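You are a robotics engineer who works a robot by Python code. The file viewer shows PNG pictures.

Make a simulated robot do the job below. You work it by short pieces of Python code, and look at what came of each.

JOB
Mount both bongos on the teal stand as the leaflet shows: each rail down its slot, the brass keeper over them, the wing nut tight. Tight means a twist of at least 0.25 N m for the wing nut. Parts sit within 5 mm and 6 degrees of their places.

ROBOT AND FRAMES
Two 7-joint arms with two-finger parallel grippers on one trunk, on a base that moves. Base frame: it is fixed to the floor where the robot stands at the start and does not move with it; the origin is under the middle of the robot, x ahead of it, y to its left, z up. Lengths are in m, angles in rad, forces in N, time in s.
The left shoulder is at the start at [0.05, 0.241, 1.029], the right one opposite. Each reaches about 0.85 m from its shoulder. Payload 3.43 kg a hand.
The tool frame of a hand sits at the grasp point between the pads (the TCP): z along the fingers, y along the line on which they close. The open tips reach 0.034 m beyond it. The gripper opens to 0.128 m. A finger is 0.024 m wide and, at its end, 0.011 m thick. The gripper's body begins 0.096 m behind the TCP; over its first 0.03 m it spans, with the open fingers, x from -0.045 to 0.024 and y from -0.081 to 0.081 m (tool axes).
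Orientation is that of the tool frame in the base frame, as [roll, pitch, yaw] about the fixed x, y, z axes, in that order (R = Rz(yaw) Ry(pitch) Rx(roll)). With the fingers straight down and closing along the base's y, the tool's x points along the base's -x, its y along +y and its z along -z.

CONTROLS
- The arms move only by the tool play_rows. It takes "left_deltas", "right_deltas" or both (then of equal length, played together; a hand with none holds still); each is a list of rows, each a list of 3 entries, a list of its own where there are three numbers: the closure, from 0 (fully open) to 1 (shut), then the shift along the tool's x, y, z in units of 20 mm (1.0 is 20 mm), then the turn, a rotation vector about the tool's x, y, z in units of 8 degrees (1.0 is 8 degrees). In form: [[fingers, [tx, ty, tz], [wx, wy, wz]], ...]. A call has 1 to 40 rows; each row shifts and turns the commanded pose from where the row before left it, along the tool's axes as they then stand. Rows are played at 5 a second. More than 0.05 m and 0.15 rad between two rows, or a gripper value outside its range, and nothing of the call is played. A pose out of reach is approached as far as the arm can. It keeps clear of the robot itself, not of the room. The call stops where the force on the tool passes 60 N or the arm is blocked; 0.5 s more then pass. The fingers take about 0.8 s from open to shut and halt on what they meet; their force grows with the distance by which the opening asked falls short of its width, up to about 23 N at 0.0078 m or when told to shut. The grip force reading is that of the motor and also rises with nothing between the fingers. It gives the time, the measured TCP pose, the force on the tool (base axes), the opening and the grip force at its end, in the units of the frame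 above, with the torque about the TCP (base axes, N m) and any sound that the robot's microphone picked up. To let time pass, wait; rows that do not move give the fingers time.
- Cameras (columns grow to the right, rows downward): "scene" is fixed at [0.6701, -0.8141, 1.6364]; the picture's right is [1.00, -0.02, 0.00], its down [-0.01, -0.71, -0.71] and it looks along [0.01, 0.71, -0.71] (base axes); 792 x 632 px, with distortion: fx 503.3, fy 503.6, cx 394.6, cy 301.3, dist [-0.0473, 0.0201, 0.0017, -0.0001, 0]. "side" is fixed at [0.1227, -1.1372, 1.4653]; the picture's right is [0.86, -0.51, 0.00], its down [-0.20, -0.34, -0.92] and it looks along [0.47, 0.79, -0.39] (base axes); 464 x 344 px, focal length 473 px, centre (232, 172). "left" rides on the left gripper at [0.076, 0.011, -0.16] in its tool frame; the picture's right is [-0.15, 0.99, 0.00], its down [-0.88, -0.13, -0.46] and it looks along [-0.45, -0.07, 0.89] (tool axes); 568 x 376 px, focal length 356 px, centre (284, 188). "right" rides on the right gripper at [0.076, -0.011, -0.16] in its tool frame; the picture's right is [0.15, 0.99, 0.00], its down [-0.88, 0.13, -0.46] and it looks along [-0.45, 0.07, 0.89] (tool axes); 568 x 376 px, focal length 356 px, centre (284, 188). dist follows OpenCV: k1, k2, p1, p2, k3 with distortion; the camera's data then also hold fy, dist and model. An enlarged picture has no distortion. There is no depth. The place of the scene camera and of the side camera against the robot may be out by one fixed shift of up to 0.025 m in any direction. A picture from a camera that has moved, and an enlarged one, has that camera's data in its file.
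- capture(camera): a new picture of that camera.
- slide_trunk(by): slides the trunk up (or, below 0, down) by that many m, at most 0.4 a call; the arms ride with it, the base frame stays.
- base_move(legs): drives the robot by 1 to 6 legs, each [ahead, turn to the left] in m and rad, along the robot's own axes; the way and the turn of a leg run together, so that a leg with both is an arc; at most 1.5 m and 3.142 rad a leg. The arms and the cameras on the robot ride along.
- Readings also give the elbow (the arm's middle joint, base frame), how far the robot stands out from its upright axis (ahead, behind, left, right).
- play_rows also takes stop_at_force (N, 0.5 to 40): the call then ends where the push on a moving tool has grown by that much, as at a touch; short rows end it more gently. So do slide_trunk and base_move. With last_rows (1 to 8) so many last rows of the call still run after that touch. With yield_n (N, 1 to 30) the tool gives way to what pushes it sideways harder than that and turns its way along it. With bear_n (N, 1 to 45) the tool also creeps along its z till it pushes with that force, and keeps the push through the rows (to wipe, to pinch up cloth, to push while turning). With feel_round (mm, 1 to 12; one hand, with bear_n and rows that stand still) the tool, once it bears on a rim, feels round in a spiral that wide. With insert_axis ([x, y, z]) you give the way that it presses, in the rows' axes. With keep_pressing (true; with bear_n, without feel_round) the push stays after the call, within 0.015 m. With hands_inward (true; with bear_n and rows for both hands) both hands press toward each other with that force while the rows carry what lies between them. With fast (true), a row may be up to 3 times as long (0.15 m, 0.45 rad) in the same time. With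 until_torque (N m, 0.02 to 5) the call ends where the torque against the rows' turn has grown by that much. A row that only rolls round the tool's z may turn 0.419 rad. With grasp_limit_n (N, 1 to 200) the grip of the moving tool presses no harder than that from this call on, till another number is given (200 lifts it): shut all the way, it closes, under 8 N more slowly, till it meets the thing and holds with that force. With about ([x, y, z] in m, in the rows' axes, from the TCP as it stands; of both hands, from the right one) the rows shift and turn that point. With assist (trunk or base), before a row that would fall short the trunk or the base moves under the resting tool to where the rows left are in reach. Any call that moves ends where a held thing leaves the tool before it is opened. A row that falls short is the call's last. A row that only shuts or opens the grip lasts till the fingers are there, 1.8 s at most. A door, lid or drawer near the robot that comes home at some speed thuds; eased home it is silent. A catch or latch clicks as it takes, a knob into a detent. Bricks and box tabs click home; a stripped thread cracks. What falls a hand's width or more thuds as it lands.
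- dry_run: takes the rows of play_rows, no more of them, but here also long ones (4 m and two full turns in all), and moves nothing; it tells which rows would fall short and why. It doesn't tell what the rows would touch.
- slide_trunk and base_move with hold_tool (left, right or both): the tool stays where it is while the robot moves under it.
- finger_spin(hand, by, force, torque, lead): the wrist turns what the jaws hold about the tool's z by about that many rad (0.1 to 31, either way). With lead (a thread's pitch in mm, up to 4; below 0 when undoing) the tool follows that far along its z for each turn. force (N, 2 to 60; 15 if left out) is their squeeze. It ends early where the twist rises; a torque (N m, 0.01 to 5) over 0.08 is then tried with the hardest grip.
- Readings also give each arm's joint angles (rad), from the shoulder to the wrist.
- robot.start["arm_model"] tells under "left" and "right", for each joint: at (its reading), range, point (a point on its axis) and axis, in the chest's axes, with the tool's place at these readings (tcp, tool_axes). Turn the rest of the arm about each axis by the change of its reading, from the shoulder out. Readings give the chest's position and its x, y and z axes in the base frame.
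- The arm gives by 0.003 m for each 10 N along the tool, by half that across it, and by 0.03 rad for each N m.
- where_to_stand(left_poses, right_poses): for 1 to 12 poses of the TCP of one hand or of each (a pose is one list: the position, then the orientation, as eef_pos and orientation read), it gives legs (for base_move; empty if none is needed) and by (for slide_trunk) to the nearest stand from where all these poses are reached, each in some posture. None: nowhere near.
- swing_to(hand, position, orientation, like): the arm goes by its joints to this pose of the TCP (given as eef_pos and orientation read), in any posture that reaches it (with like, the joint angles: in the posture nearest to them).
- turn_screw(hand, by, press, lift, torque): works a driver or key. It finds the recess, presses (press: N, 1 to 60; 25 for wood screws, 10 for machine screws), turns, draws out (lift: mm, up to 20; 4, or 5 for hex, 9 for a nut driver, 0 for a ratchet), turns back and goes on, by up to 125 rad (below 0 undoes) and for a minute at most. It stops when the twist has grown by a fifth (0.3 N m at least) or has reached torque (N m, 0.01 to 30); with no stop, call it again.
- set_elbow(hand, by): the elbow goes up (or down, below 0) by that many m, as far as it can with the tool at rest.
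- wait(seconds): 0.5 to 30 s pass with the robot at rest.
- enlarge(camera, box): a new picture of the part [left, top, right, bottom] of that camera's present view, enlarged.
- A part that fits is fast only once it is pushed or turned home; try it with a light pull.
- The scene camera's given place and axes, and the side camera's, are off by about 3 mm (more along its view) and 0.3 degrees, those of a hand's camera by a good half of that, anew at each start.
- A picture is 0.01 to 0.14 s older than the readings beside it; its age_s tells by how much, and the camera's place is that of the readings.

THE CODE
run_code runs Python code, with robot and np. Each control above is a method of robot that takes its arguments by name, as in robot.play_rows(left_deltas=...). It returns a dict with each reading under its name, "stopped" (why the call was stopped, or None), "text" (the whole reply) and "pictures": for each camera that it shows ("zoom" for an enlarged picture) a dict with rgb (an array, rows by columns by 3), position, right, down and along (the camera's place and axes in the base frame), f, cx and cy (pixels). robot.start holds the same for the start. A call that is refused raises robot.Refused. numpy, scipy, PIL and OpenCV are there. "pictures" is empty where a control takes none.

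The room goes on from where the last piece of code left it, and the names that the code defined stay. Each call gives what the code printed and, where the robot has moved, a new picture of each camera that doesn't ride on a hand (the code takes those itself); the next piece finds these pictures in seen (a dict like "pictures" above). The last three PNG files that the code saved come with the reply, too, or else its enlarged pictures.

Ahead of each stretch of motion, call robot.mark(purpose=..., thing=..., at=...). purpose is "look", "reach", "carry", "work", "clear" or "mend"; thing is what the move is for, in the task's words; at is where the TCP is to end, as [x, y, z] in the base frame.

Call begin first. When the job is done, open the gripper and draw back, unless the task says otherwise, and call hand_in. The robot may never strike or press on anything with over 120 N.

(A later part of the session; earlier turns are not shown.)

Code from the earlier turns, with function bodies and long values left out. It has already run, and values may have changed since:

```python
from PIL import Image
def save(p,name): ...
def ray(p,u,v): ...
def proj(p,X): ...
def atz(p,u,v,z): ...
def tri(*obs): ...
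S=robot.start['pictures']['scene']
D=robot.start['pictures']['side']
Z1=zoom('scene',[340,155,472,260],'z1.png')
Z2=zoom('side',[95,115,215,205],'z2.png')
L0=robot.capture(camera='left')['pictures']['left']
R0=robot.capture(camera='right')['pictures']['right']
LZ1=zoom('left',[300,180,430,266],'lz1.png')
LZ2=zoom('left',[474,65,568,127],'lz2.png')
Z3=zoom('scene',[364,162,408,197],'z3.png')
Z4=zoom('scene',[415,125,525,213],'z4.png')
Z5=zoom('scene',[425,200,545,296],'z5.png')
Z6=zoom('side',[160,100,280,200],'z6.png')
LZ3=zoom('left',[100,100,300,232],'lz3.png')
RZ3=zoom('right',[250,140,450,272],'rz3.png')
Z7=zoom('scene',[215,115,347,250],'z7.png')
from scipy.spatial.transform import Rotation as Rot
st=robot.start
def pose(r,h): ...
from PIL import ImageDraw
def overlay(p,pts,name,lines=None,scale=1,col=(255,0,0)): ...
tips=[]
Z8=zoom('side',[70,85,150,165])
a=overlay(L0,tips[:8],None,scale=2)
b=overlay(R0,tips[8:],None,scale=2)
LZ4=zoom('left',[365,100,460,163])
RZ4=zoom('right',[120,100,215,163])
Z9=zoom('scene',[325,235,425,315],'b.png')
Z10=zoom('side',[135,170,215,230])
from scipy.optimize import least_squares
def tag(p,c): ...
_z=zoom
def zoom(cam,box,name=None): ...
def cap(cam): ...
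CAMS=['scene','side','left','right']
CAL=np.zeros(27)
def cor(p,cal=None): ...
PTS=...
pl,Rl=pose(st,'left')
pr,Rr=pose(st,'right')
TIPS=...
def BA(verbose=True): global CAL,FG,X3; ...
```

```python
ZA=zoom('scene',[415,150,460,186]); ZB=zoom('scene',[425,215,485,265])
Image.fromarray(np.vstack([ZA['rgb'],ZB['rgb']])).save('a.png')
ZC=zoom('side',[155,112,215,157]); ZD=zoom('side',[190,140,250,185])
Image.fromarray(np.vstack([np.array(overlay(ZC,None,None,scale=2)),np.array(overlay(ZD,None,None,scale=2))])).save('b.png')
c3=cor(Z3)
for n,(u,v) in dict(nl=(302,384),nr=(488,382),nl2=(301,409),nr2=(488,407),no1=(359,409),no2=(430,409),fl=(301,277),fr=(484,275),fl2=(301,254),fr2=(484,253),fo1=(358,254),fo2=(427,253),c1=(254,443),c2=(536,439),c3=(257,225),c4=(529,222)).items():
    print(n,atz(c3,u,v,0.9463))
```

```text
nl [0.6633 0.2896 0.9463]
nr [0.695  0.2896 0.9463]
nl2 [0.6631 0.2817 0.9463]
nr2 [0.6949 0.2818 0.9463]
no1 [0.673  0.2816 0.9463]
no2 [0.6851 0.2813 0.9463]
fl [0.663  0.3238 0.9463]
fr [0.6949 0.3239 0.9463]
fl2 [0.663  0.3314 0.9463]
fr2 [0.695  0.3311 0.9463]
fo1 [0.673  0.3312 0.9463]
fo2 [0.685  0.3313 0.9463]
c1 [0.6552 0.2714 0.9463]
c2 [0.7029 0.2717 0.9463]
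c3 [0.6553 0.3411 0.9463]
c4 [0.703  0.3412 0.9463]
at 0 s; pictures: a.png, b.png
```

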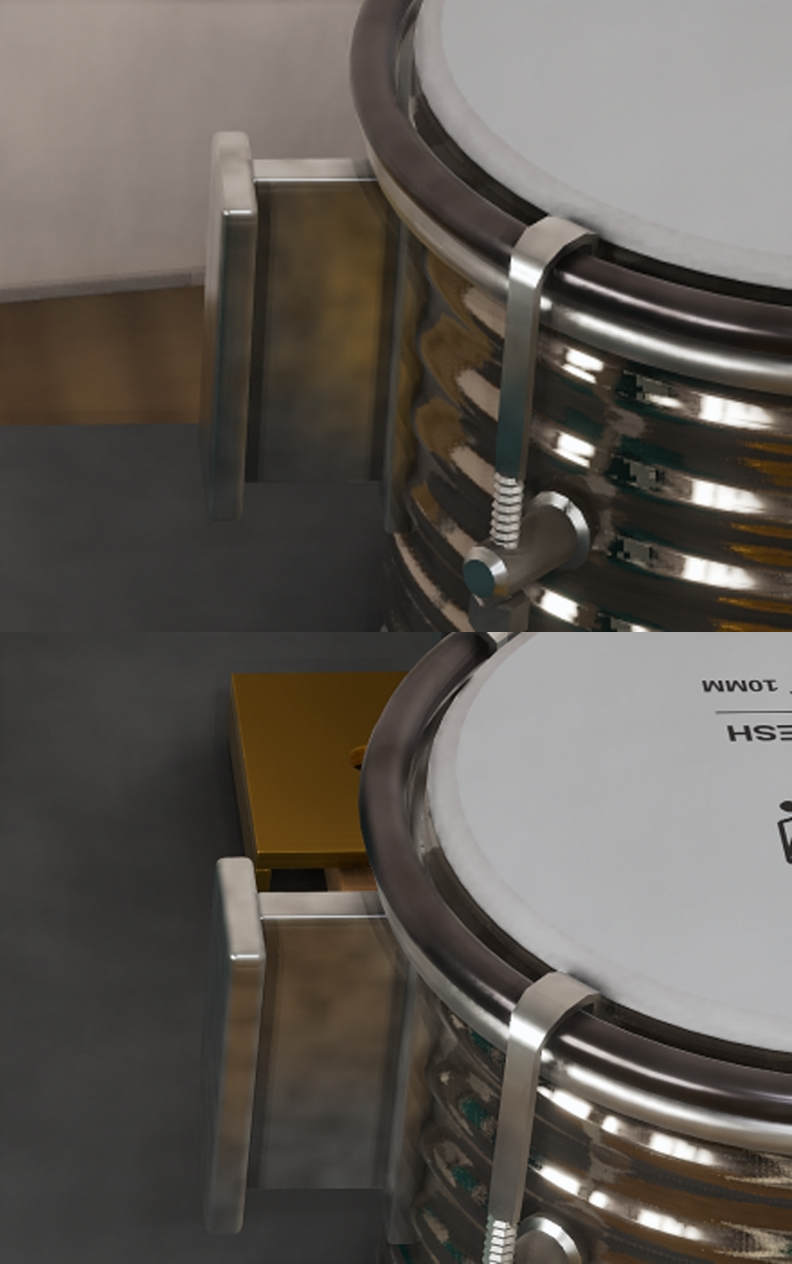

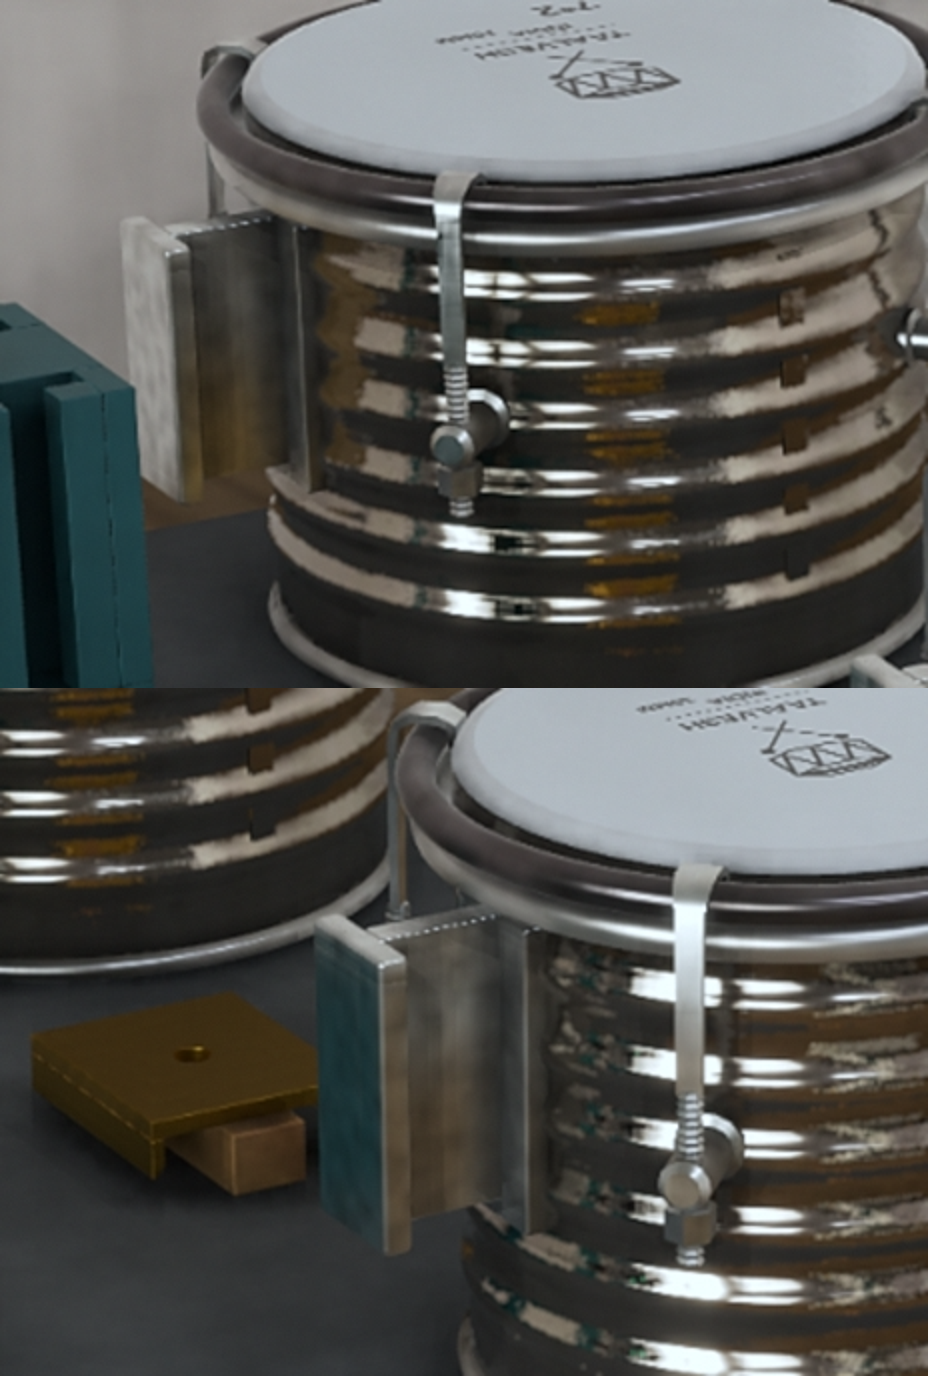

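```python
def T(*o): return tri(*[(cor(p),u,v) for p,u,v in o])
print('big head top near',T((ZA,238,211),(ZC,180/2,250/2)))
print('big head top far',T((ZA,230,134),(ZC,133/2,219/2)))
print('big head bot near',T((ZA,224,519),(ZC,189/2,499/2)))
print('sm head top near',T((ZB,246,957-632),(ZD,393/2,(963-688)/2)))
print('sm head top far',T((ZB,235,860-632),(ZD,331/2,(918-688)/2)))
print('sm head bot near',T((ZB,223,1232-632),(ZD,398/2,(1251-688)/2)))
print('keeper -x-y',T((ZB,257,853-632),(ZD,153/2,(1125-688)/2)))
print('keeper -x+y',T((ZB,232,674-632),(ZD,32/2,(1040-688)/2)))
print('big logo',T((Z4,400,204),(ZC,617/2,82/2)))
print('sm logo',T((Z5,432,209),(ZD,831/2,(757-688)/2)))
print('big lug',T((ZA,480,577),(ZC,450/2,447/2)))
print('sm lug',T((Z5,235,453),(ZD,684/2,(1187-688)/2)))
```

```text
big head top near (array([0.7981, 0.4744, 0.9059]), [0.0001, 0.0001])
big head top far (array([0.7985, 0.505 , 0.9055]), [0.0001, 0.0001])
big head bot near (array([0.7982, 0.4767, 0.8378]), [0.0008, 0.0008])
sm head top near (array([0.8123, 0.1075, 0.9046]), [0.0001, 0.0001])
sm head top far (array([0.8126, 0.1361, 0.9053]), [0.0001, 0.0001])
sm head bot near (array([0.8123, 0.1071, 0.8376]), [0.0003, 0.0003])
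keeper -x-y (array([0.8362, 0.2735, 0.802 ]), [0.0, 0.0])
keeper -x+y (array([0.8368, 0.3408, 0.8004]), [0.0003, 0.0003])
big logo (array([0.9216, 0.4734, 0.9309]), [0.0002, 0.0002])
sm logo (array([0.9209, 0.1058, 0.9315]), [0.0002, 0.0002])
big lug (array([0.8419, 0.4117, 0.8642]), [0.0002, 0.0002])
sm lug (array([0.8516, 0.0526, 0.8645]), [0.0001, 0.0001])
at 0 s; pictures: none, as the robot has not moved
```

```python
cS=cor(S); cD=cor(D)
print('table corners',T((S,309,176),(D,64,167)),T((S,512,158),(D,207,131)))
for n,(u,v) in dict(a=(309,176),b=(512,158),c=(768,551),d=(350,631),e=(325,350)).items(): print(n,atz(cS,u,v,0.771))
print('mat',[atz(cS,u,v,0.781) for u,v in [(349,176),(338,309),(500,175)]])
print('wall/floor',[atz(cS,u,v,0.0) for u,v in [(238,343),(320,332),(200,348)]])
print('wheel',atz(cS,145,528,0.0),atz(cS,180,420,0.0))
def fitcirc(p,uv,z):
    P=np.array([atz(cor(p),u,v,z)[:2] for u,v in uv])
    A=np.c_[2*P,np.ones(len(P))]; s=np.linalg.lstsq(A,(P**2).sum(1),rcond=None)[0]
    r=np.sqrt(s[2]+s[0]**2+s[1]**2); return s[:2],r,np.round(np.linalg.norm(P-s[:2],axis=1)-r,4)
print('big head',fitcirc(Z4,[(173,185),(390,82),(615,200),(400,302),(270,105),(520,112)],0.928))
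print('sm head',fitcirc(Z5,[(214,180),(410,66),(637,205),(440,320)],0.928))
def circ(c,r,z,n=90): return [[c[0]+r*np.cos(a),c[1]+r*np.sin(a),z] for a in np.linspace(0,2*np.pi,n)]
ZE=zoom('scene',[0,290,330,560],'c.png')
CB=np.array([0.9205,0.489]);CSm=np.array([0.920,0.1215])
overlay(cor(Z4),None,'a.png',lines=[circ(CB,0.103,0.916),circ(CB,0.089,0.931),circ(CB,0.090,0.784)])
overlay(cor(Z6),None,'b.png',scale=2,lines=[circ(CB,0.103,0.916),circ(CB,0.089,0.931),circ(CB,0.090,0.784),circ(CSm,0.088,0.916),circ(CSm,0.075,0.931),circ(CSm,0.076,0.784)])
```

```text
table corners (array([0.4278, 0.6253, 0.7699]), [0.0007, 0.0007]) (array([1.1189, 0.7517, 0.7606]), [0.0017, 0.0017])
a [0.4277 0.6246 0.771 ]
b [1.1141 0.7302 0.771 ]
c [ 1.3066 -0.5547  0.771 ]
d [ 0.6171 -0.651   0.771 ]
e [ 0.5386 -0.1092  0.771 ]
mat [array([0.56  , 0.6047, 0.781 ]), array([0.5613, 0.0078, 0.781 ]), array([1.0493, 0.603 , 0.781 ])]
wall/floor [array([ 0.0375,  0.5709, -0.    ]), array([0.3834, 0.6271, 0.    ]), array([-0.1196,  0.5459,  0.    ])]
wheel [-0.1108 -0.2025  0.    ] [-0.1072  0.196   0.    ]
big head (array([0.9223, 0.4904]), np.float64(0.08834648004788552), array([ 0.0016,  0.0034, -0.0004, -0.    , -0.0042, -0.0006]))
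sm head (array([0.9214, 0.1229]), np.float64(0.0750915841689643), array([-0.,  0., -0.,  0.]))
at 0 s; pictures: c.png, a.png, b.png
```

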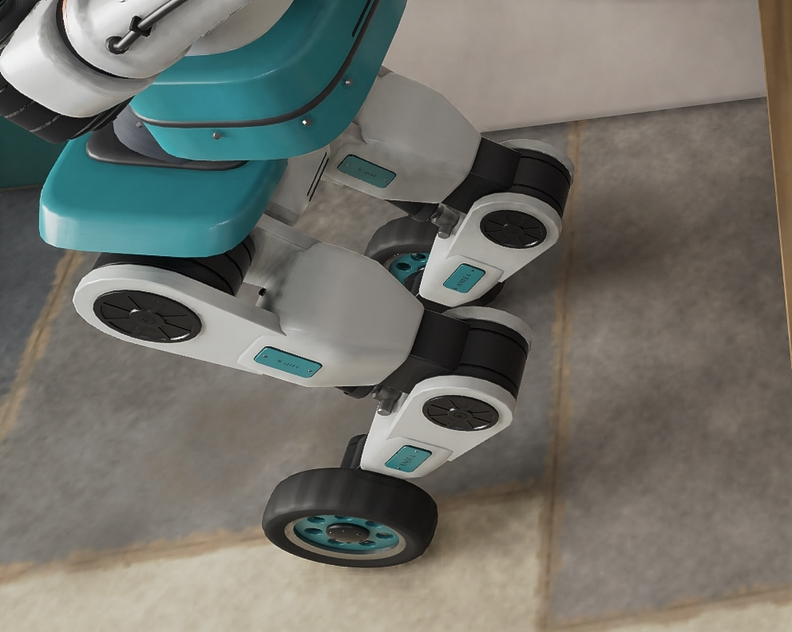

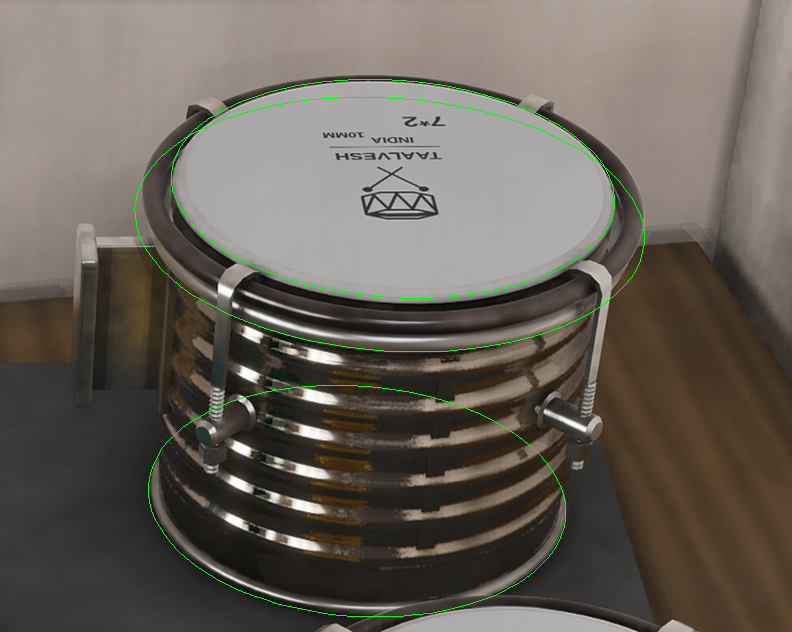

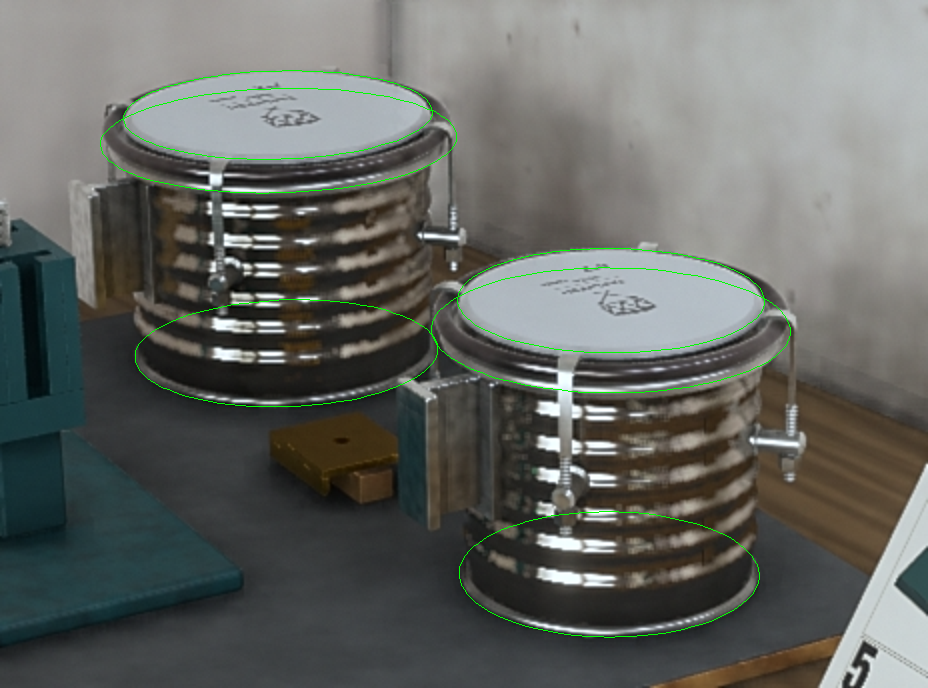

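```python
def aty(p,u,v,y):
    o,d=ray(p,u,v); return o+d*(y-o[1])/d[1]
cE=cor(ZE)
print('hub',atz(cE,345,533,0.1),atz(cE,345,533,0.11),'far hub',atz(cE,410,266,0.1))
for y in(-0.2,-0.25): print(y,'knee',aty(cE,461,412,y),'knee front',aty(cE,517,400,y),'hip',aty(cE,147,317,y),'wheel front',aty(cE,438,515,y))
print('far knee',aty(cE,513,229,0.15),aty(cE,575,170,0.22))
AM=st['arm_model']
def fk(h,q,full=False):
    m=AM[h]; R=np.eye(3); t=np.zeros(3); pts=[];axs=[]
    for i in range(7):
        a=np.array(m['axis'][i]);a=a/np.linalg.norm(a); p=np.array(m['point'][i])
        pts.append(R@p+t); axs.append(R@a)
        th=q[i]-m['at'][i]; K=np.array([[0,-a[2],a[1]],[a[2],0,-a[0]],[-a[1],a[0],0]])
        Ri=np.eye(3)+np.sin(th)*K+(1-np.cos(th))*K@K
        t=R@(p-Ri@p)+t; R=R@Ri
    P=R@np.array(m['tcp'])+t; RR=R@np.array(m['tool_axes']).T
    return (P,RR,np.array(pts),np.array(axs)) if full else (P,RR)
for h in('left','right'):
    print(h,fk(h,np.array([0,0,0,0.035,0,0,0]),True)[:3])
print(robot.where_to_stand(left_poses=[[0.679,0.306,0.96,np.pi,0,0]]))
```

```text
hub [-0.081  -0.2141  0.1   ] [-0.076 -0.218  0.11 ] far hub [-0.1194  0.1975  0.1   ]
-0.2 knee [ 0.1541 -0.2     0.4018] knee front [ 0.2243 -0.2     0.4279] hip [-0.0987 -0.2     0.6151] wheel front [ 0.042  -0.2     0.1177]
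-0.25 knee [ 0.1961 -0.25    0.5008] knee front [ 0.2607 -0.25    0.5248] hip [-0.0365 -0.25    0.697 ] wheel front [ 0.0929 -0.25    0.2393]
far knee [0.0941 0.15   0.2618] [0.179  0.22   0.3071]
left (array([ 0.0687,  0.2412, -0.8464]), array([[-0.9994,  0.    ,  0.0349],
       [ 0.    ,  1.    , -0.    ],
       [-0.0349, -0.    , -0.9994]]), array([[ 0.05  ,  0.1767,  0.    ],
       [ 0.05  ,  0.2411,  0.    ],
       [ 0.05  ,  0.2412, -0.093 ],
       [ 0.0701,  0.2411, -0.31  ],
       [ 0.0534,  0.2412, -0.4066],
       [ 0.0605,  0.2412, -0.6105],
       [ 0.0624,  0.2412, -0.6655]]))
right (array([ 0.0689, -0.2411, -0.8464]), array([[-0.9994,  0.    ,  0.0352],
       [ 0.    ,  1.    , -0.    ],
       [-0.0352, -0.    , -0.9994]]), array([[ 0.05  , -0.1768,  0.    ],
       [ 0.05  , -0.2412,  0.    ],
       [ 0.05  , -0.2411, -0.093 ],
       [ 0.07  , -0.2411, -0.31  ],
       [ 0.0534, -0.2411, -0.4067],
       [ 0.0606, -0.2411, -0.6106],
       [ 0.0625, -0.2411, -0.6655]]))
{'stopped': None, 'text': 'legs: [[0.15, 0.0]]\nby: 0.1', 'legs': [[0.15, 0.0]], 'by': 0.1, 'pictures': {}}
at 0 s; pictures: scene, side
```

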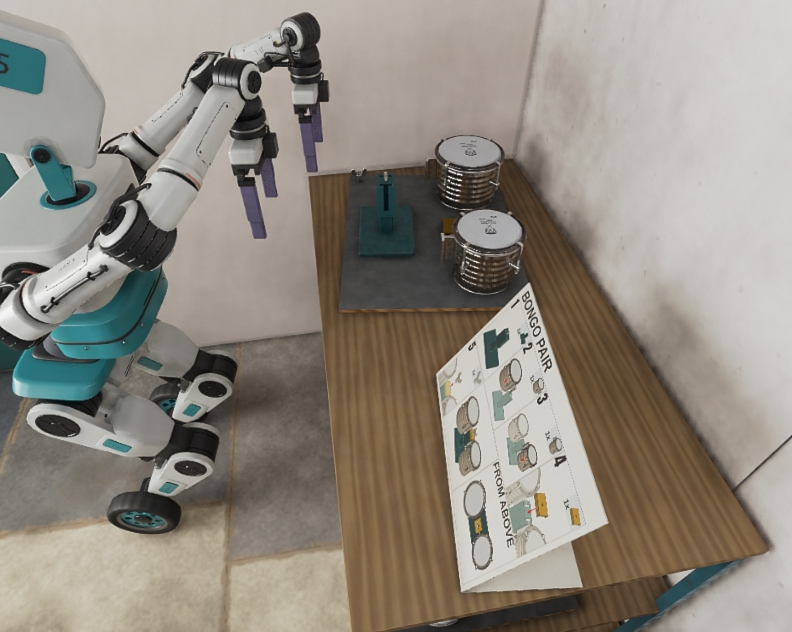

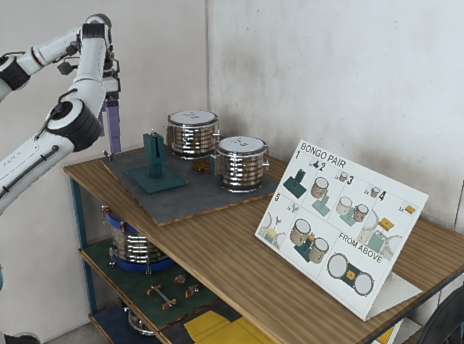

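```python
ZF=zoom('scene',[170,0,350,150],'a.png'); ZG=zoom('side',[0,0,160,120]); overlay(ZG,None,'b.png',scale=2)
ZH=zoom('side',[40,140,300,344]); overlay(ZH,None,'c.png',scale=2)
```

```text
at 0 s; pictures: a.png, b.png, c.png
```

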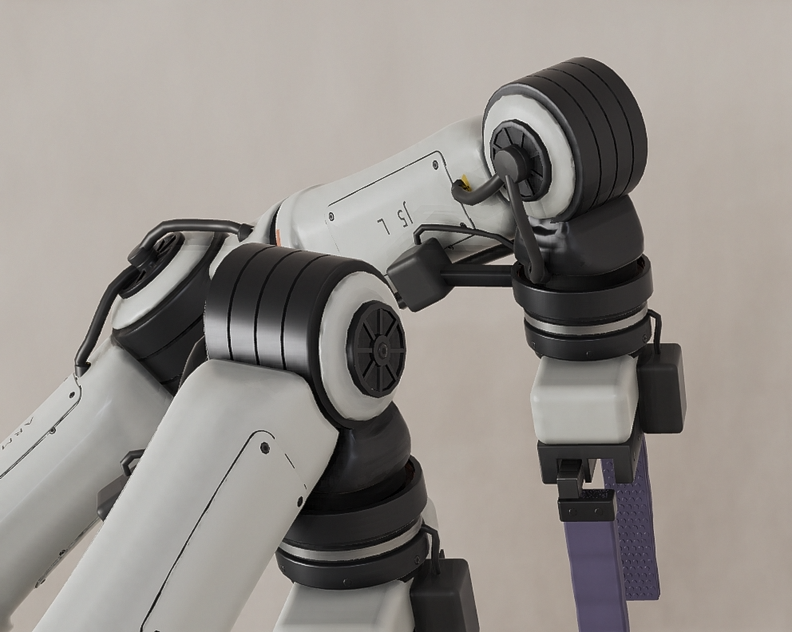

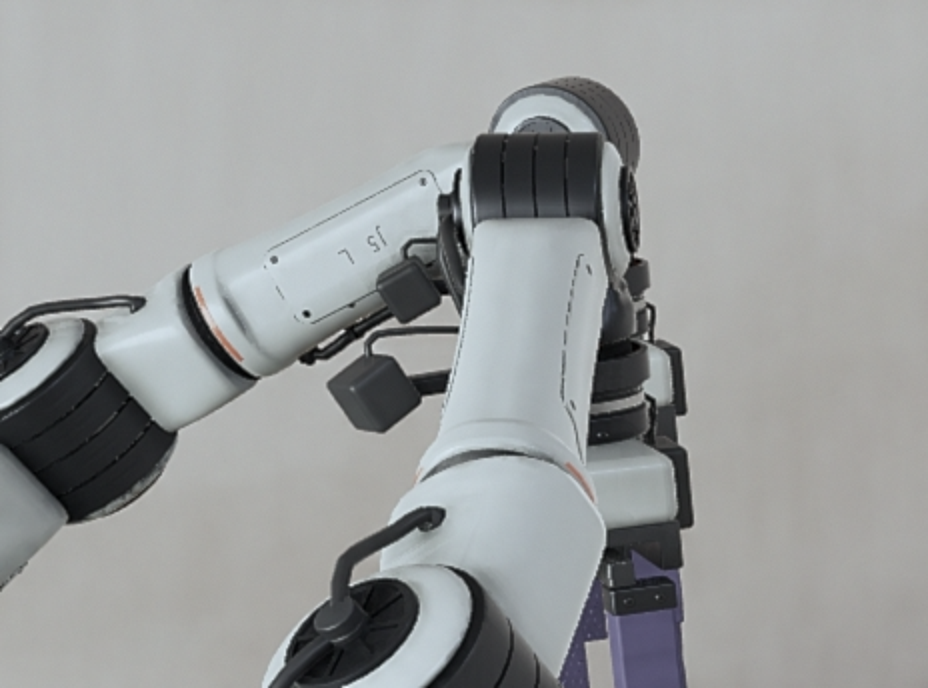

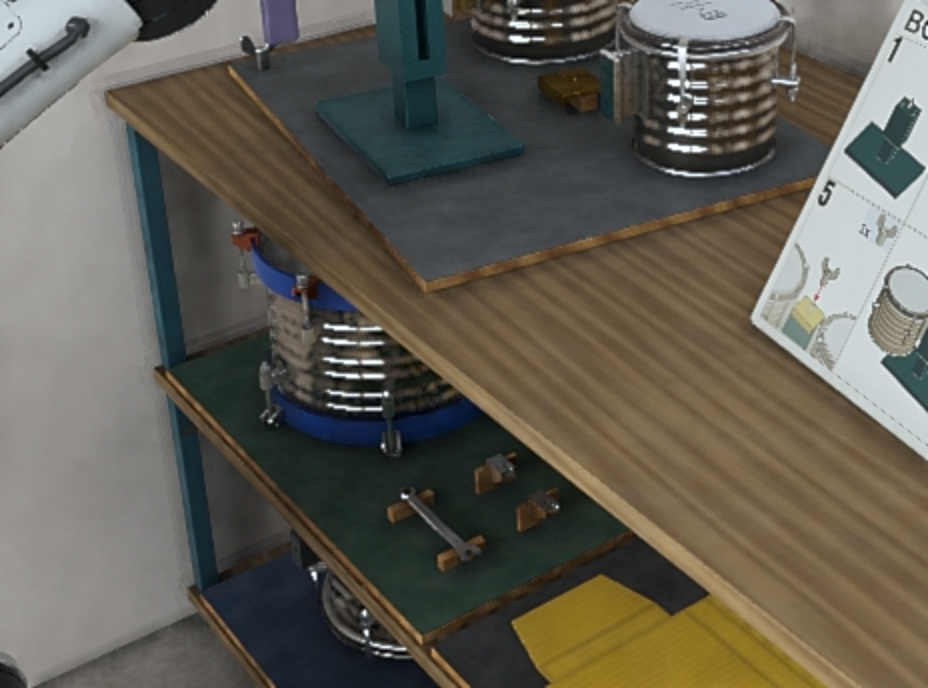

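```python
def Rz(a): return Rot.from_rotvec([0,0,a]).as_matrix()
rad=np.radians
LIM={h:np.array(AM[h]['range']) for h in AM}
def chest(b): return np.array([b[0],b[1],1.029+b[3]]),Rz(b[2])
def ik(h,P,R,b,q0,qref=None,w=0.0,it=60):
    c,Rc=chest(b); P=Rc.T@(P-c); R=Rc.T@R; q=np.array(q0,float); lo,hi=LIM[h].T
    for k in range(it):
        p,r,pts,ax=fk(h,q,True)
        e=np.r_[P-p,0.3*Rot.from_matrix(R@r.T).as_rotvec()]
        J=np.r_[np.cross(ax,p-pts).T,0.3*ax.T]
        if np.linalg.norm(e)<2e-4 and (k>8 or w==0): break
        free=np.ones(7,bool)
        for _ in range(3):
            Jf=J*free; Ji=Jf.T@np.linalg.inv(Jf@Jf.T+1e-4*np.eye(6)); dq=Ji@e
            if w and k<8:
                g=-(np.maximum(0,0.35-(hi-q))-np.maximum(0,0.35-(q-lo)))
                if qref is not None: g=g+0.1*(qref-q)
                dq+=w*(np.eye(7)-Ji@Jf)@(g*free)
            bad=((q+dq>hi)&(q>=hi-1e-6))|((q+dq<lo)&(q<=lo+1e-6))
            if not bad.any(): break
            free&=~bad
        m=np.abs(dq).max(); dq*=min(1,0.3/m) if m>0 else 1
        q=np.clip(q+dq,lo,hi)
    p,r,pts,ax=fk(h,q,True)
    return q,np.linalg.norm(e),(Rc@pts.T).T+c
def wall(P): P=np.atleast_2d(P); return (0.635+0.15*(P[:,0]-0.428)-P[:,1])*0.989
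def edge(P): P=np.atleast_2d(P); return (0.428+0.148*(0.625-P[:,1])-P[:,0])*0.989
def handpose(C,hd,side,pitch,lean,camleft,u,deep=0.01):
    # C hoop centre, hd heading of fingers, side +1 left/-1 right, camleft: +1 camera toward left of heading
    s=np.array([np.cos(hd),np.sin(hd),0]); n=np.array([-np.sin(hd),np.cos(hd),0]); up=np.array([0,0,1.])
    dn=-np.cos(lean)*up-side*np.sin(lean)*n
    z=np.cos(pitch)*s+np.sin(pitch)*dn
    x=np.cross(s,dn); x*=np.sign(x@n)*camleft
    y=np.cross(z,x)
    return C+side*u*n+deep*z,np.stack([x,y,z],1)
CB=np.array([0.9218,0.4897,0.916]); CBf=np.array([0.679,0.451,0.916+0.038]); CSm=np.array([0.921,0.122,0.916]); CSf=np.array([0.679,0.177,0.954])
q0={h:np.array(AM[h]['at']) for h in AM}
def sols(h,P,R,b,n=14,seed=0):
    rng=np.random.default_rng(seed); out=[]
    for i in range(n):
        q,e,pts=ik(h,P,R,b,rng.uniform(*LIM[h].T)*0.7+0.3*q0[h])
        if e<1e-3: out.append((q,pts))
    return out
for b in [(0.30,0.08,rad(15),0.1),(0.30,0.1,rad(22),0.1),(0.33,0.1,rad(15),0.1),(0.32,0.06,rad(25),0.1)]:
    c,Rc=chest(b); print(b,'knee',edge([c+Rc@[0.15,s*0.2,0] for s in(1,-1)]),'wall',wall([c+Rc@[0.05,0.303,0],c+Rc@[-0.28,0.26,0]]))
    for h,side in(('left',1),('right',-1)):
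        sh=c+Rc@[0.05,side*0.241,0]
        d=[]
        for pitch in(40,50,60):
            P,R=handpose(CB,rad(10),side,rad(pitch),0,-1,0.11); P2,R2=handpose(CBf,rad(100),side,rad(pitch),0,-1,0.11)
            d.append((np.linalg.norm(P-0.236*R[:,2]-sh),np.linalg.norm(P2-0.236*R2[:,2]-sh)))
        print(h,np.round(d,3).tolist())
```

```text
(0.3, 0.08, np.float64(0.2617993877991494), 0.1) knee [0.0803 0.0345] wall [0.2232 0.3031]
left [[0.512, 0.323], [0.536, 0.312], [0.565, 0.305]]
right [[0.613, 0.6], [0.63, 0.616], [0.654, 0.637]]
(0.3, 0.1, np.float64(0.3839724354387525), 0.1) knee [0.1046 0.0107] wall [0.2038 0.3225]
left [[0.531, 0.355], [0.555, 0.344], [0.585, 0.336]]
right [[0.569, 0.556], [0.587, 0.572], [0.61, 0.594]]
(0.33, 0.1, np.float64(0.2617993877991494), 0.1) knee [0.0477 0.0019] wall [0.2079 0.2878]
left [[0.477, 0.299], [0.5, 0.286], [0.53, 0.276]]
right [[0.579, 0.565], [0.596, 0.581], [0.619, 0.603]]
(0.32, 0.06, np.float64(0.4363323129985824), 0.1) knee [ 0.1028 -0.0113] wall [0.2479 0.3827]
left [[0.544, 0.341], [0.568, 0.333], [0.597, 0.328]]
right [[0.579, 0.561], [0.595, 0.579], [0.617, 0.602]]
at 0 s; pictures: none, as the robot has not moved
```

```python
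def swiv(h,pts):
    s,e,w=pts[1],pts[3],pts[5]; a=(w-s)/np.linalg.norm(w-s)
    up=np.array([0,0,1.])-a*a[2]; up/=np.linalg.norm(up); out=np.cross(up,a)*(1 if h=='left' else -1)
    return np.degrees(np.arctan2((e-s)@up,(e-s)@out))
def nullscan(h,q,b):
    # walk the self-motion both ways till a limit
    c,Rc=chest(b); P,R=fk(h,q); res=[]; lo,hi=LIM[h].T
    for sg in(1,-1):
        qq=q.copy(); prev=None; seq=[]
        for k in range(90):
            p,r,pts,ax=fk(h,qq,True); J=np.r_[np.cross(ax,p-pts).T,0.3*ax.T]
            n=np.linalg.svd(J)[2][-1]
            if prev is None: n*=sg*np.sign(n[2])
            else: n*=np.sign(n@prev)
            prev=n; W=(Rc@pts.T).T+c; seq.append((swiv(h,W),qq.copy(),W))
            e=np.r_[P-p,0.3*Rot.from_matrix(R@r.T).as_rotvec()]
            qq=qq+0.06*n+np.linalg.pinv(J)@e
            if (qq<lo).any() or (qq>hi).any(): break
        res=seq[::-1]+res if sg==-1 else seq
    return res
def carry_path(C0,C1,h0,dh,lift=0.125):
    W=[(C0,h0),(C0+[0,0,lift*0.5],h0)]
    for t in(0.25,0.5,0.75,1): 
        c=C0+(C1-C0)*t; c[2]=C0[2]+lift; W.append((c,h0+dh*t))
    W.append((C1,h0+dh)); return W
def scan(b,W,hands):
    for h,(side,pitch,lean,cl,u) in hands.items():
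        print(h); q=None
        for C,hd in W:
            P,R=handpose(C,hd,side,pitch,lean,cl,u)
            if q is None:
                ss=sols(h,P,R,b); ss=[s for s in ss if s[0][5]>0] or ss
                if not ss: print('none'); break
                q=min(ss,key=lambda s:abs(swiv(h,s[1])-10))[0]
            q,e,pts=ik(h,P,R,b,q,w=0.5)
            if e>1e-3: print('  fail',e); continue
            sc=nullscan(h,q,b); sw=[s[0] for s in sc]
            ok=[s[0] for s in sc if wall(s[2][3])[0]>0.10]
            print('  d %.3f swivel %.0f range %.0f..%.0f'%(np.linalg.norm(pts[5]-pts[1]),swiv(h,pts),min(sw),max(sw)),'minwall %.3f'%min(wall(s[2][3])[0] for s in sc),'wall now %.3f'%wall(pts[3])[0],'wrist %.3f'%wall(pts[5])[0],np.round(q,2))
b=(0.30,0.14,rad(18),0.15)
scan(b,carry_path(CB,CBf,rad(8),rad(90)),{'left':(1,rad(62),0,-1,0.107),'right':(-1,rad(50),0,-1,0.107)})
scan(b,carry_path(CSm,CSf,rad(0),rad(-90)),{'left':(1,rad(65),0,1,0.094),'right':(-1,rad(70),0,1,0.094)})
```

```text
left
  d 0.568 swivel 9 range -76..52 minwall 0.054 wall now 0.055 wrist 0.109 [ 1.53  0.47 -1.73  0.89 -1.63  0.93 -1.28]
  d 0.564 swivel 7 range -78..53 minwall 0.050 wall now 0.051 wrist 0.109 [ 1.63  0.49 -1.71  0.92 -1.6   1.04 -1.28]
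  d 0.466 swivel 10 range -66..48 minwall -0.006 wall now -0.002 wrist 0.158 [ 1.86  0.72 -1.81  1.54 -1.78  1.29 -0.5 ]
  d 0.389 swivel 12 range -22..49 minwall -0.016 wall now -0.010 wrist 0.216 [ 1.94  0.77 -1.83  1.9  -1.8   1.56  0.15]
  d 0.342 swivel 18 range 1..60 minwall 0.000 wall now 0.011 wrist 0.274 [ 2.05  0.67 -1.89  2.09 -1.61  1.72  0.76]
  d 0.325 swivel 27 range 10..75 minwall 0.032 wall now 0.052 wrist 0.324 [ 2.16  0.51 -1.96  2.15 -1.29  1.72  1.31]
  d 0.320 swivel 29 range 3..67 minwall 0.031 wall now 0.063 wrist 0.324 [ 2.    0.45 -2.1   2.17 -1.49  1.57  1.42]
right
  d 0.580 swivel -17 range -38..33 minwall 0.563 wall now 0.580 wrist 0.323 [ 1.31 -0.17 -1.4   0.77 -2.55  1.25  2.79]
  d 0.574 swivel -19 range -40..65 minwall 0.538 wall now 0.584 wrist 0.323 [ 1.4  -0.16 -1.31  0.83 -2.53  1.36  2.74]
  d 0.536 swivel -20 range -58..69 minwall 0.579 wall now 0.639 wrist 0.371 [ 1.44  0.03 -1.23  1.13 -2.35  1.34  2.4 ]
  d 0.525 swivel -22 range -75..68 minwall 0.572 wall now 0.661 wrist 0.396 [ 1.41  0.1  -1.19  1.21 -2.15  1.21  2.02]
  d 0.533 swivel -25 range -90..67 minwall 0.538 wall now 0.652 wrist 0.394 [ 1.4   0.07 -1.15  1.15 -1.91  1.17  1.57]
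  d 0.552 swivel -28 range -84..68 minwall 0.536 wall now 0.619 wrist 0.365 [ 1.4  -0.04 -1.11  1.02 -1.69  1.23  1.13]
  d 0.553 swivel -29 range -88..63 minwall 0.541 wall now 0.623 wrist 0.365 [ 1.25 -0.03 -1.17  1.01 -1.74  1.11  1.06]
left
  d 0.581 swivel -14 range -61..58 minwall 0.265 wall now 0.266 wrist 0.473 [ 1.38 -0.23 -1.42  0.77 -2.12  1.24  2.29]
  d 0.578 swivel -12 range -61..64 minwall 0.261 wall now 0.263 wrist 0.473 [ 1.5  -0.23 -1.39  0.8  -2.05  1.33  2.29]
  d 0.554 swivel -14 range -76..72 minwall 0.208 wall now 0.213 wrist 0.428 [ 1.56 -0.07 -1.3   1.01 -1.88  1.39  1.91]
  d 0.540 swivel -17 range -83..70 minwall 0.180 wall now 0.188 wrist 0.403 [ 1.52  0.01 -1.25  1.11 -1.75  1.4   1.53]
  d 0.530 swivel -20 range -84..71 minwall 0.169 wall now 0.179 wrist 0.397 [ 1.5   0.04 -1.21  1.18 -1.62  1.46  1.18]
  d 0.517 swivel -21 range -64..75 minwall 0.167 wall now 0.180 wrist 0.410 [ 1.47  0.04 -1.19  1.26 -1.51  1.56  0.89]
  d 0.513 swivel -21 range -83..69 minwall 0.164 wall now 0.173 wrist 0.410 [ 1.33  0.07 -1.28  1.28 -1.6   1.43  0.84]
right
  d 0.437 swivel -6 range -68..43 minwall 0.763 wall now 0.892 wrist 0.662 [ 1.31  0.89 -1.38  1.68 -2.04  1.42 -0.46]
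  d 0.434 swivel -9 range -53..41 minwall 0.809 wall now 0.892 wrist 0.662 [ 1.42  0.89 -1.33  1.69 -1.96  1.54 -0.49]
  d 0.372 swivel -4 range -17..48 minwall 0.814 wall now 0.879 wrist 0.599 [ 1.66  0.84 -1.43  1.96 -1.78  1.82  0.2 ]
  d 0.341 swivel 9 range -2..66 minwall 0.724 wall now 0.829 wrist 0.529 [ 1.89  0.65 -1.66  2.09 -1.51  1.82  0.93]
  d 0.347 swivel 21 range 1..91 minwall 0.608 wall now 0.754 wrist 0.460 [ 2.02  0.39 -1.76  2.07 -1.22  1.72  1.52]
  d 0.374 swivel 25 range -1..98 minwall 0.562 wall now 0.686 wrist 0.400 [ 2.05  0.16 -1.74  1.96 -1.01  1.65  2.  ]
  d 0.367 swivel 25 range -10..85 minwall 0.548 wall now 0.667 wrist 0.400 [ 1.91  0.11 -1.9   1.99 -1.19  1.49  2.05]
at 0 s; pictures: none, as the robot has not moved
```

```python
def elbow_worst(sh,w):
    d=np.linalg.norm(w-sh); L1,L2=0.3107,0.3007
    if d>L1+L2: return 0
    a=(L1**2-L2**2+d*d)/(2*d); r=np.sqrt(L1**2-a*a); ax=(w-sh)/d; n=np.array([-0.148,0.989,0])
    return wall(sh+a*ax)[0]-r*np.sqrt(1-(ax@n)**2)
W=carry_path(CB,CBf,rad(8),rad(90))
res=[]
for th in(20,25,30,35,40):
  for y in(0.02,0.05,0.08,0.11,0.14):
    # x from clearance of knee (0.11,-0.19) and wheel/hip (0.02,-0.25)
    b=[0,y,rad(th),0.15]; c,Rc=chest(b)
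    x=min(edge([c+Rc@[0.11,-0.19,0],c+Rc@[0.02,-0.25,0]]))/0.989-0.045; b[0]=x; c,Rc=chest(b)
    row=[]
    for h,side,ps in(('left',1,(40,50,60)),('right',-1,(40,50,60))):
        sh=c+Rc@[0.05,side*0.241,0]
        for p in ps:
            ws=[(lambda P,R:P-0.236*R[:,2])(*handpose(C,hd,side,rad(p),0,-1,0.107)) for C,hd in W]
            row.append('%.3f'%max(np.linalg.norm(w-sh) for w in ws)+('/%.2f'%min(elbow_worst(sh,w) for w in ws) if side==1 else ''))
    print(th,y,'%.3f'%x,row)
```

```text
20 0.02 0.325 ['0.555/0.06', '0.574/0.06', '0.600/0.06', '0.642', '0.654', '0.673']
20 0.05 0.321 ['0.542/0.04', '0.562/0.04', '0.589/0.04', '0.619', '0.632', '0.650']
20 0.08 0.316 ['0.531/0.01', '0.552/0.02', '0.579/0.02', '0.596', '0.610', '0.629']
20 0.11 0.312 ['0.522/-0.01', '0.542/0.00', '0.570/0.00', '0.574', '0.588', '0.608']
20 0.14 0.307 ['0.514/-0.03', '0.535/-0.02', '0.563/-0.01', '0.553', '0.568', '0.589']
25 0.02 0.311 ['0.585/0.07', '0.605/0.07', '0.632/0.00', '0.630', '0.642', '0.660']
25 0.05 0.307 ['0.573/0.05', '0.594/0.05', '0.621/0.00', '0.606', '0.620', '0.638']
25 0.08 0.302 ['0.563/0.03', '0.584/0.03', '0.612/0.00', '0.584', '0.598', '0.617']
25 0.11 0.298 ['0.554/0.01', '0.576/0.02', '0.603/0.02', '0.562', '0.576', '0.597']
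25 0.14 0.293 ['0.547/-0.01', '0.569/-0.00', '0.597/0.00', '0.541', '0.556', '0.577']
30 0.02 0.298 ['0.616/0.00', '0.636/0.00', '0.663/0.00', '0.616', '0.629', '0.647']
30 0.05 0.294 ['0.605/0.06', '0.626/0.00', '0.653/0.00', '0.593', '0.606', '0.625']
30 0.08 0.290 ['0.595/0.05', '0.616/0.00', '0.644/0.00', '0.571', '0.584', '0.604']
30 0.11 0.285 ['0.587/0.03', '0.608/0.03', '0.636/0.00', '0.549', '0.563', '0.584']
30 0.14 0.281 ['0.580/0.01', '0.602/0.02', '0.630/0.00', '0.529', '0.543', '0.564']
35 0.02 0.287 ['0.646/0.00', '0.667/0.00', '0.694/0.00', '0.601', '0.614', '0.632']
35 0.05 0.283 ['0.635/0.00', '0.657/0.00', '0.684/0.00', '0.579', '0.592', '0.611']
35 0.08 0.278 ['0.626/0.00', '0.648/0.00', '0.676/0.00', '0.556', '0.570', '0.590']
35 0.11 0.274 ['0.618/0.00', '0.640/0.00', '0.668/0.00', '0.535', '0.549', '0.570']
35 0.14 0.269 ['0.611/0.03', '0.633/0.00', '0.662/0.00', '0.515', '0.530', '0.551']
40 0.02 0.277 ['0.676/0.00', '0.697/0.00', '0.724/0.00', '0.586', '0.598', '0.617']
40 0.05 0.273 ['0.665/0.00', '0.687/0.00', '0.715/0.00', '0.563', '0.576', '0.596']
40 0.08 0.268 ['0.656/0.00', '0.678/0.00', '0.706/0.00', '0.541', '0.555', '0.575']
40 0.11 0.264 ['0.648/0.00', '0.670/0.00', '0.699/0.00', '0.520', '0.534', '0.555']
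40 0.14 0.259 ['0.641/0.00', '0.664/0.00', '0.693/0.00', '0.500', '0.515', '0.536']
at 0 s; pictures: none, as the robot has not moved
```

```python
def show(r):
    keys=['time','stopped']+[h+k for h in('left','right') for k in('_eef_pos','_orientation','_force','_wrist_torque','_gripper_width','_grip_force','_joint angles','_elbow')]+['robot x, y, heading','chest position','stands out']
    for k in keys:
        if k in r: print(k,r[k])
robot.mark(purpose='reach',thing='large bongo',at=[0.906,0.598,0.91])
r=robot.slide_trunk(by=0.15); print(r['text'])
ZE=zoom('scene',[0,200,340,560],'legs.png')
```

```text
time: 2.4
left_eef_pos: [0.5153, 0.241, 1.2385]
left_orientation: [3.14, 0.001, -3.14]
left_force: [0.2, -0.2, -0.2]
left_wrist_torque: [0.01, -0.02, 0.02]
left_gripper_width: 0.128
left_grip_force: 0.0
left_joint angles: [2.19, 0.497, -1.679, 1.014, -1.19, 2.014, -2.566]
left_elbow: [0.2805, 0.3692, 1.3359]
right_eef_pos: [0.4409, 0.0034, 1.2386]
right_orientation: [3.142, 0.001, -3.14]
right_force: [-0.8, -0.2, -0.4]
right_wrist_torque: [0.03, -0.01, -0.03]
right_gripper_width: 0.1281
right_grip_force: 0.0
right_joint angles: [2.107, 0.038, -1.36, 1.044, -1.183, 2.014, -1.99]
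right_elbow: [0.3141, -0.2322, 1.3379]
trunk travel left (down, up): [-0.35, 0.051]
robot x, y, heading: [-0.0027, -0.0016, -0.001]
stands out: [0.563, 0.28, 0.435, 0.302]
chest position: [0.0002, 0.001, 1.1763]
chest axes: [[1.0, 0.0, -0.0001], [0.0, 1.0, 0.0], [0.0001, 0.0, 1.0]]
at 2 s; pictures: scene, side, legs.png
```

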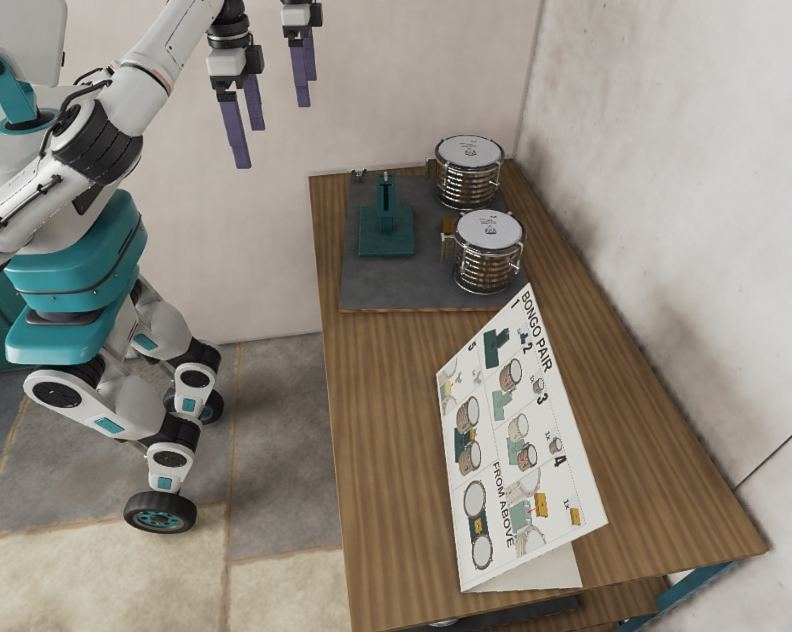

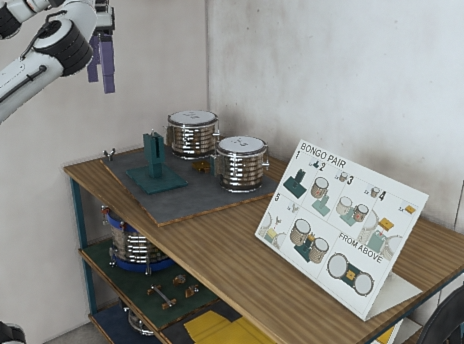

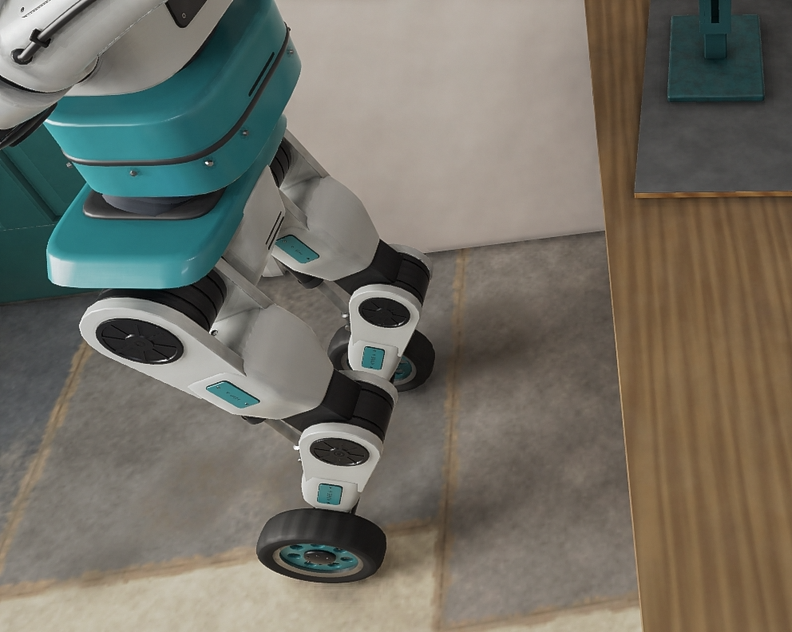

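```python
cE=cor(ZE)
print('knee',aty(cE,340,451,-0.18),aty(cE,385,312,0.08),'front',aty(cE,384,445,-0.18),aty(cE,433,268,0.18))
print('wheel',atz(cE,320,557,0.1),atz(cE,386,540,0.1),atz(cE,436,355,0.1))
print('waist screws',aty(cE,246,133,-0.03),aty(cE,288,31,0.1),aty(cE,300,75,0.08),aty(cE,300,75,0.12),aty(cE,210,163,-0.1))
cR=cor(R0)
for n,(u,v),z in(('top',(284,128),0.771),('mid',(284,85),0.45),('mid',(284,85),0.4),('low',(284,64),0.13)):
    P=atz(cR,u,v,z); print(n,P,edge(P))
from scipy.spatial.transform import Slerp
def rows_from(P0,R0_,poses,clos):
    rows=[]; P,R=P0,R0_
    if np.isscalar(clos): clos=[clos]*len(poses)
    for (Pn,Rn),c in zip(poses,clos):
        rows.append([float(c),(R.T@(Pn-P)/0.02).tolist(),(Rot.from_matrix(R.T@Rn).as_rotvec()/rad(8)).tolist()]); P,R=Pn,Rn
    return rows
def ease(n): t=np.arange(1,n+1)/n; return 0.6*(t*t*(3-2*t))+0.4*t
def line(P0,R0_,P1,R1,n,e=True):
    rv=Rot.from_matrix(R1@R0_.T).as_rotvec()
    return [(P0+(P1-P0)*t,Rot.from_rotvec(rv*t).as_matrix()@R0_) for t in (ease(n) if e else np.arange(1,n+1)/n)]
def sim(h,q,poses,b,w=0.0,every=1):
    out=[]
    for i,(P,R) in enumerate(poses):
        q,e,pts=ik(h,P,R,b,q,w=w)
        if i%every==0 or i==len(poses)-1: print('  e%.3f d%.3f sw%4.0f wallE %.3f wallW %.3f'%(e,np.linalg.norm(pts[5]-pts[1]),swiv(h,pts),wall(pts[3])[0],wall(pts[5])[0]),np.round(q,2))
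    return q
last=r
GB={'left':dict(side=1,pitch=rad(60),lean=rad(4),camleft=-1,u=0.108,deep=0.015),'right':dict(side=-1,pitch=rad(50),lean=rad(6),camleft=1,u=0.108,deep=0.019)}
CB=np.array([0.9218,0.4897,0.920])
for b1 in[(0.335,0.09,rad(22),0.15),(0.34,0.08,rad(24),0.15)]:
  c,Rc=chest(b1); print('clear',edge([c+Rc@[0.09,-0.19,0],c+Rc@[0.08,-0.24,0]]))
  for h in GB:
    P,R=handpose(CB,rad(10),**GB[h]); print(h,np.linalg.norm(P-0.236*R[:,2]-(c+Rc@[0.05,GB[h]['side']*0.241,0])),Rc.T@(P-c))
```

```text
knee [ 0.0984 -0.18    0.4161] [0.0984 0.08   0.4152] front [ 0.1697 -0.18    0.4323] [0.1583 0.18   0.4112]
wheel [-0.0269 -0.2136  0.1   ] [ 0.0811 -0.1859  0.1   ] [0.0846 0.2002 0.1   ]
waist screws [ 0.1036 -0.03    0.9328] [0.1314 0.1    0.991 ] [0.1338 0.08   0.9354] [0.1097 0.12   0.9042] [ 0.0952 -0.1     0.9497]
top [0.5132 0.0141 0.771 ] [0.0051]
mid [0.5166 0.0149 0.45  ] [0.0017]
mid [0.5261 0.0163 0.4   ] [-0.0079]
low [0.5164 0.0151 0.13  ] [0.0018]
clear [0.0382 0.0362]
left 0.567399666045072 [ 0.7234  0.254  -0.272 ]
right 0.5738563712450341 [ 0.6836  0.0441 -0.2735]
clear [0.0291 0.0253]
left 0.575799216636504 [ 0.7313  0.2397 -0.272 ]
right 0.571031263618061 [ 0.6842  0.0314 -0.2735]
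at 2 s; pictures: none, as the robot has not moved
```

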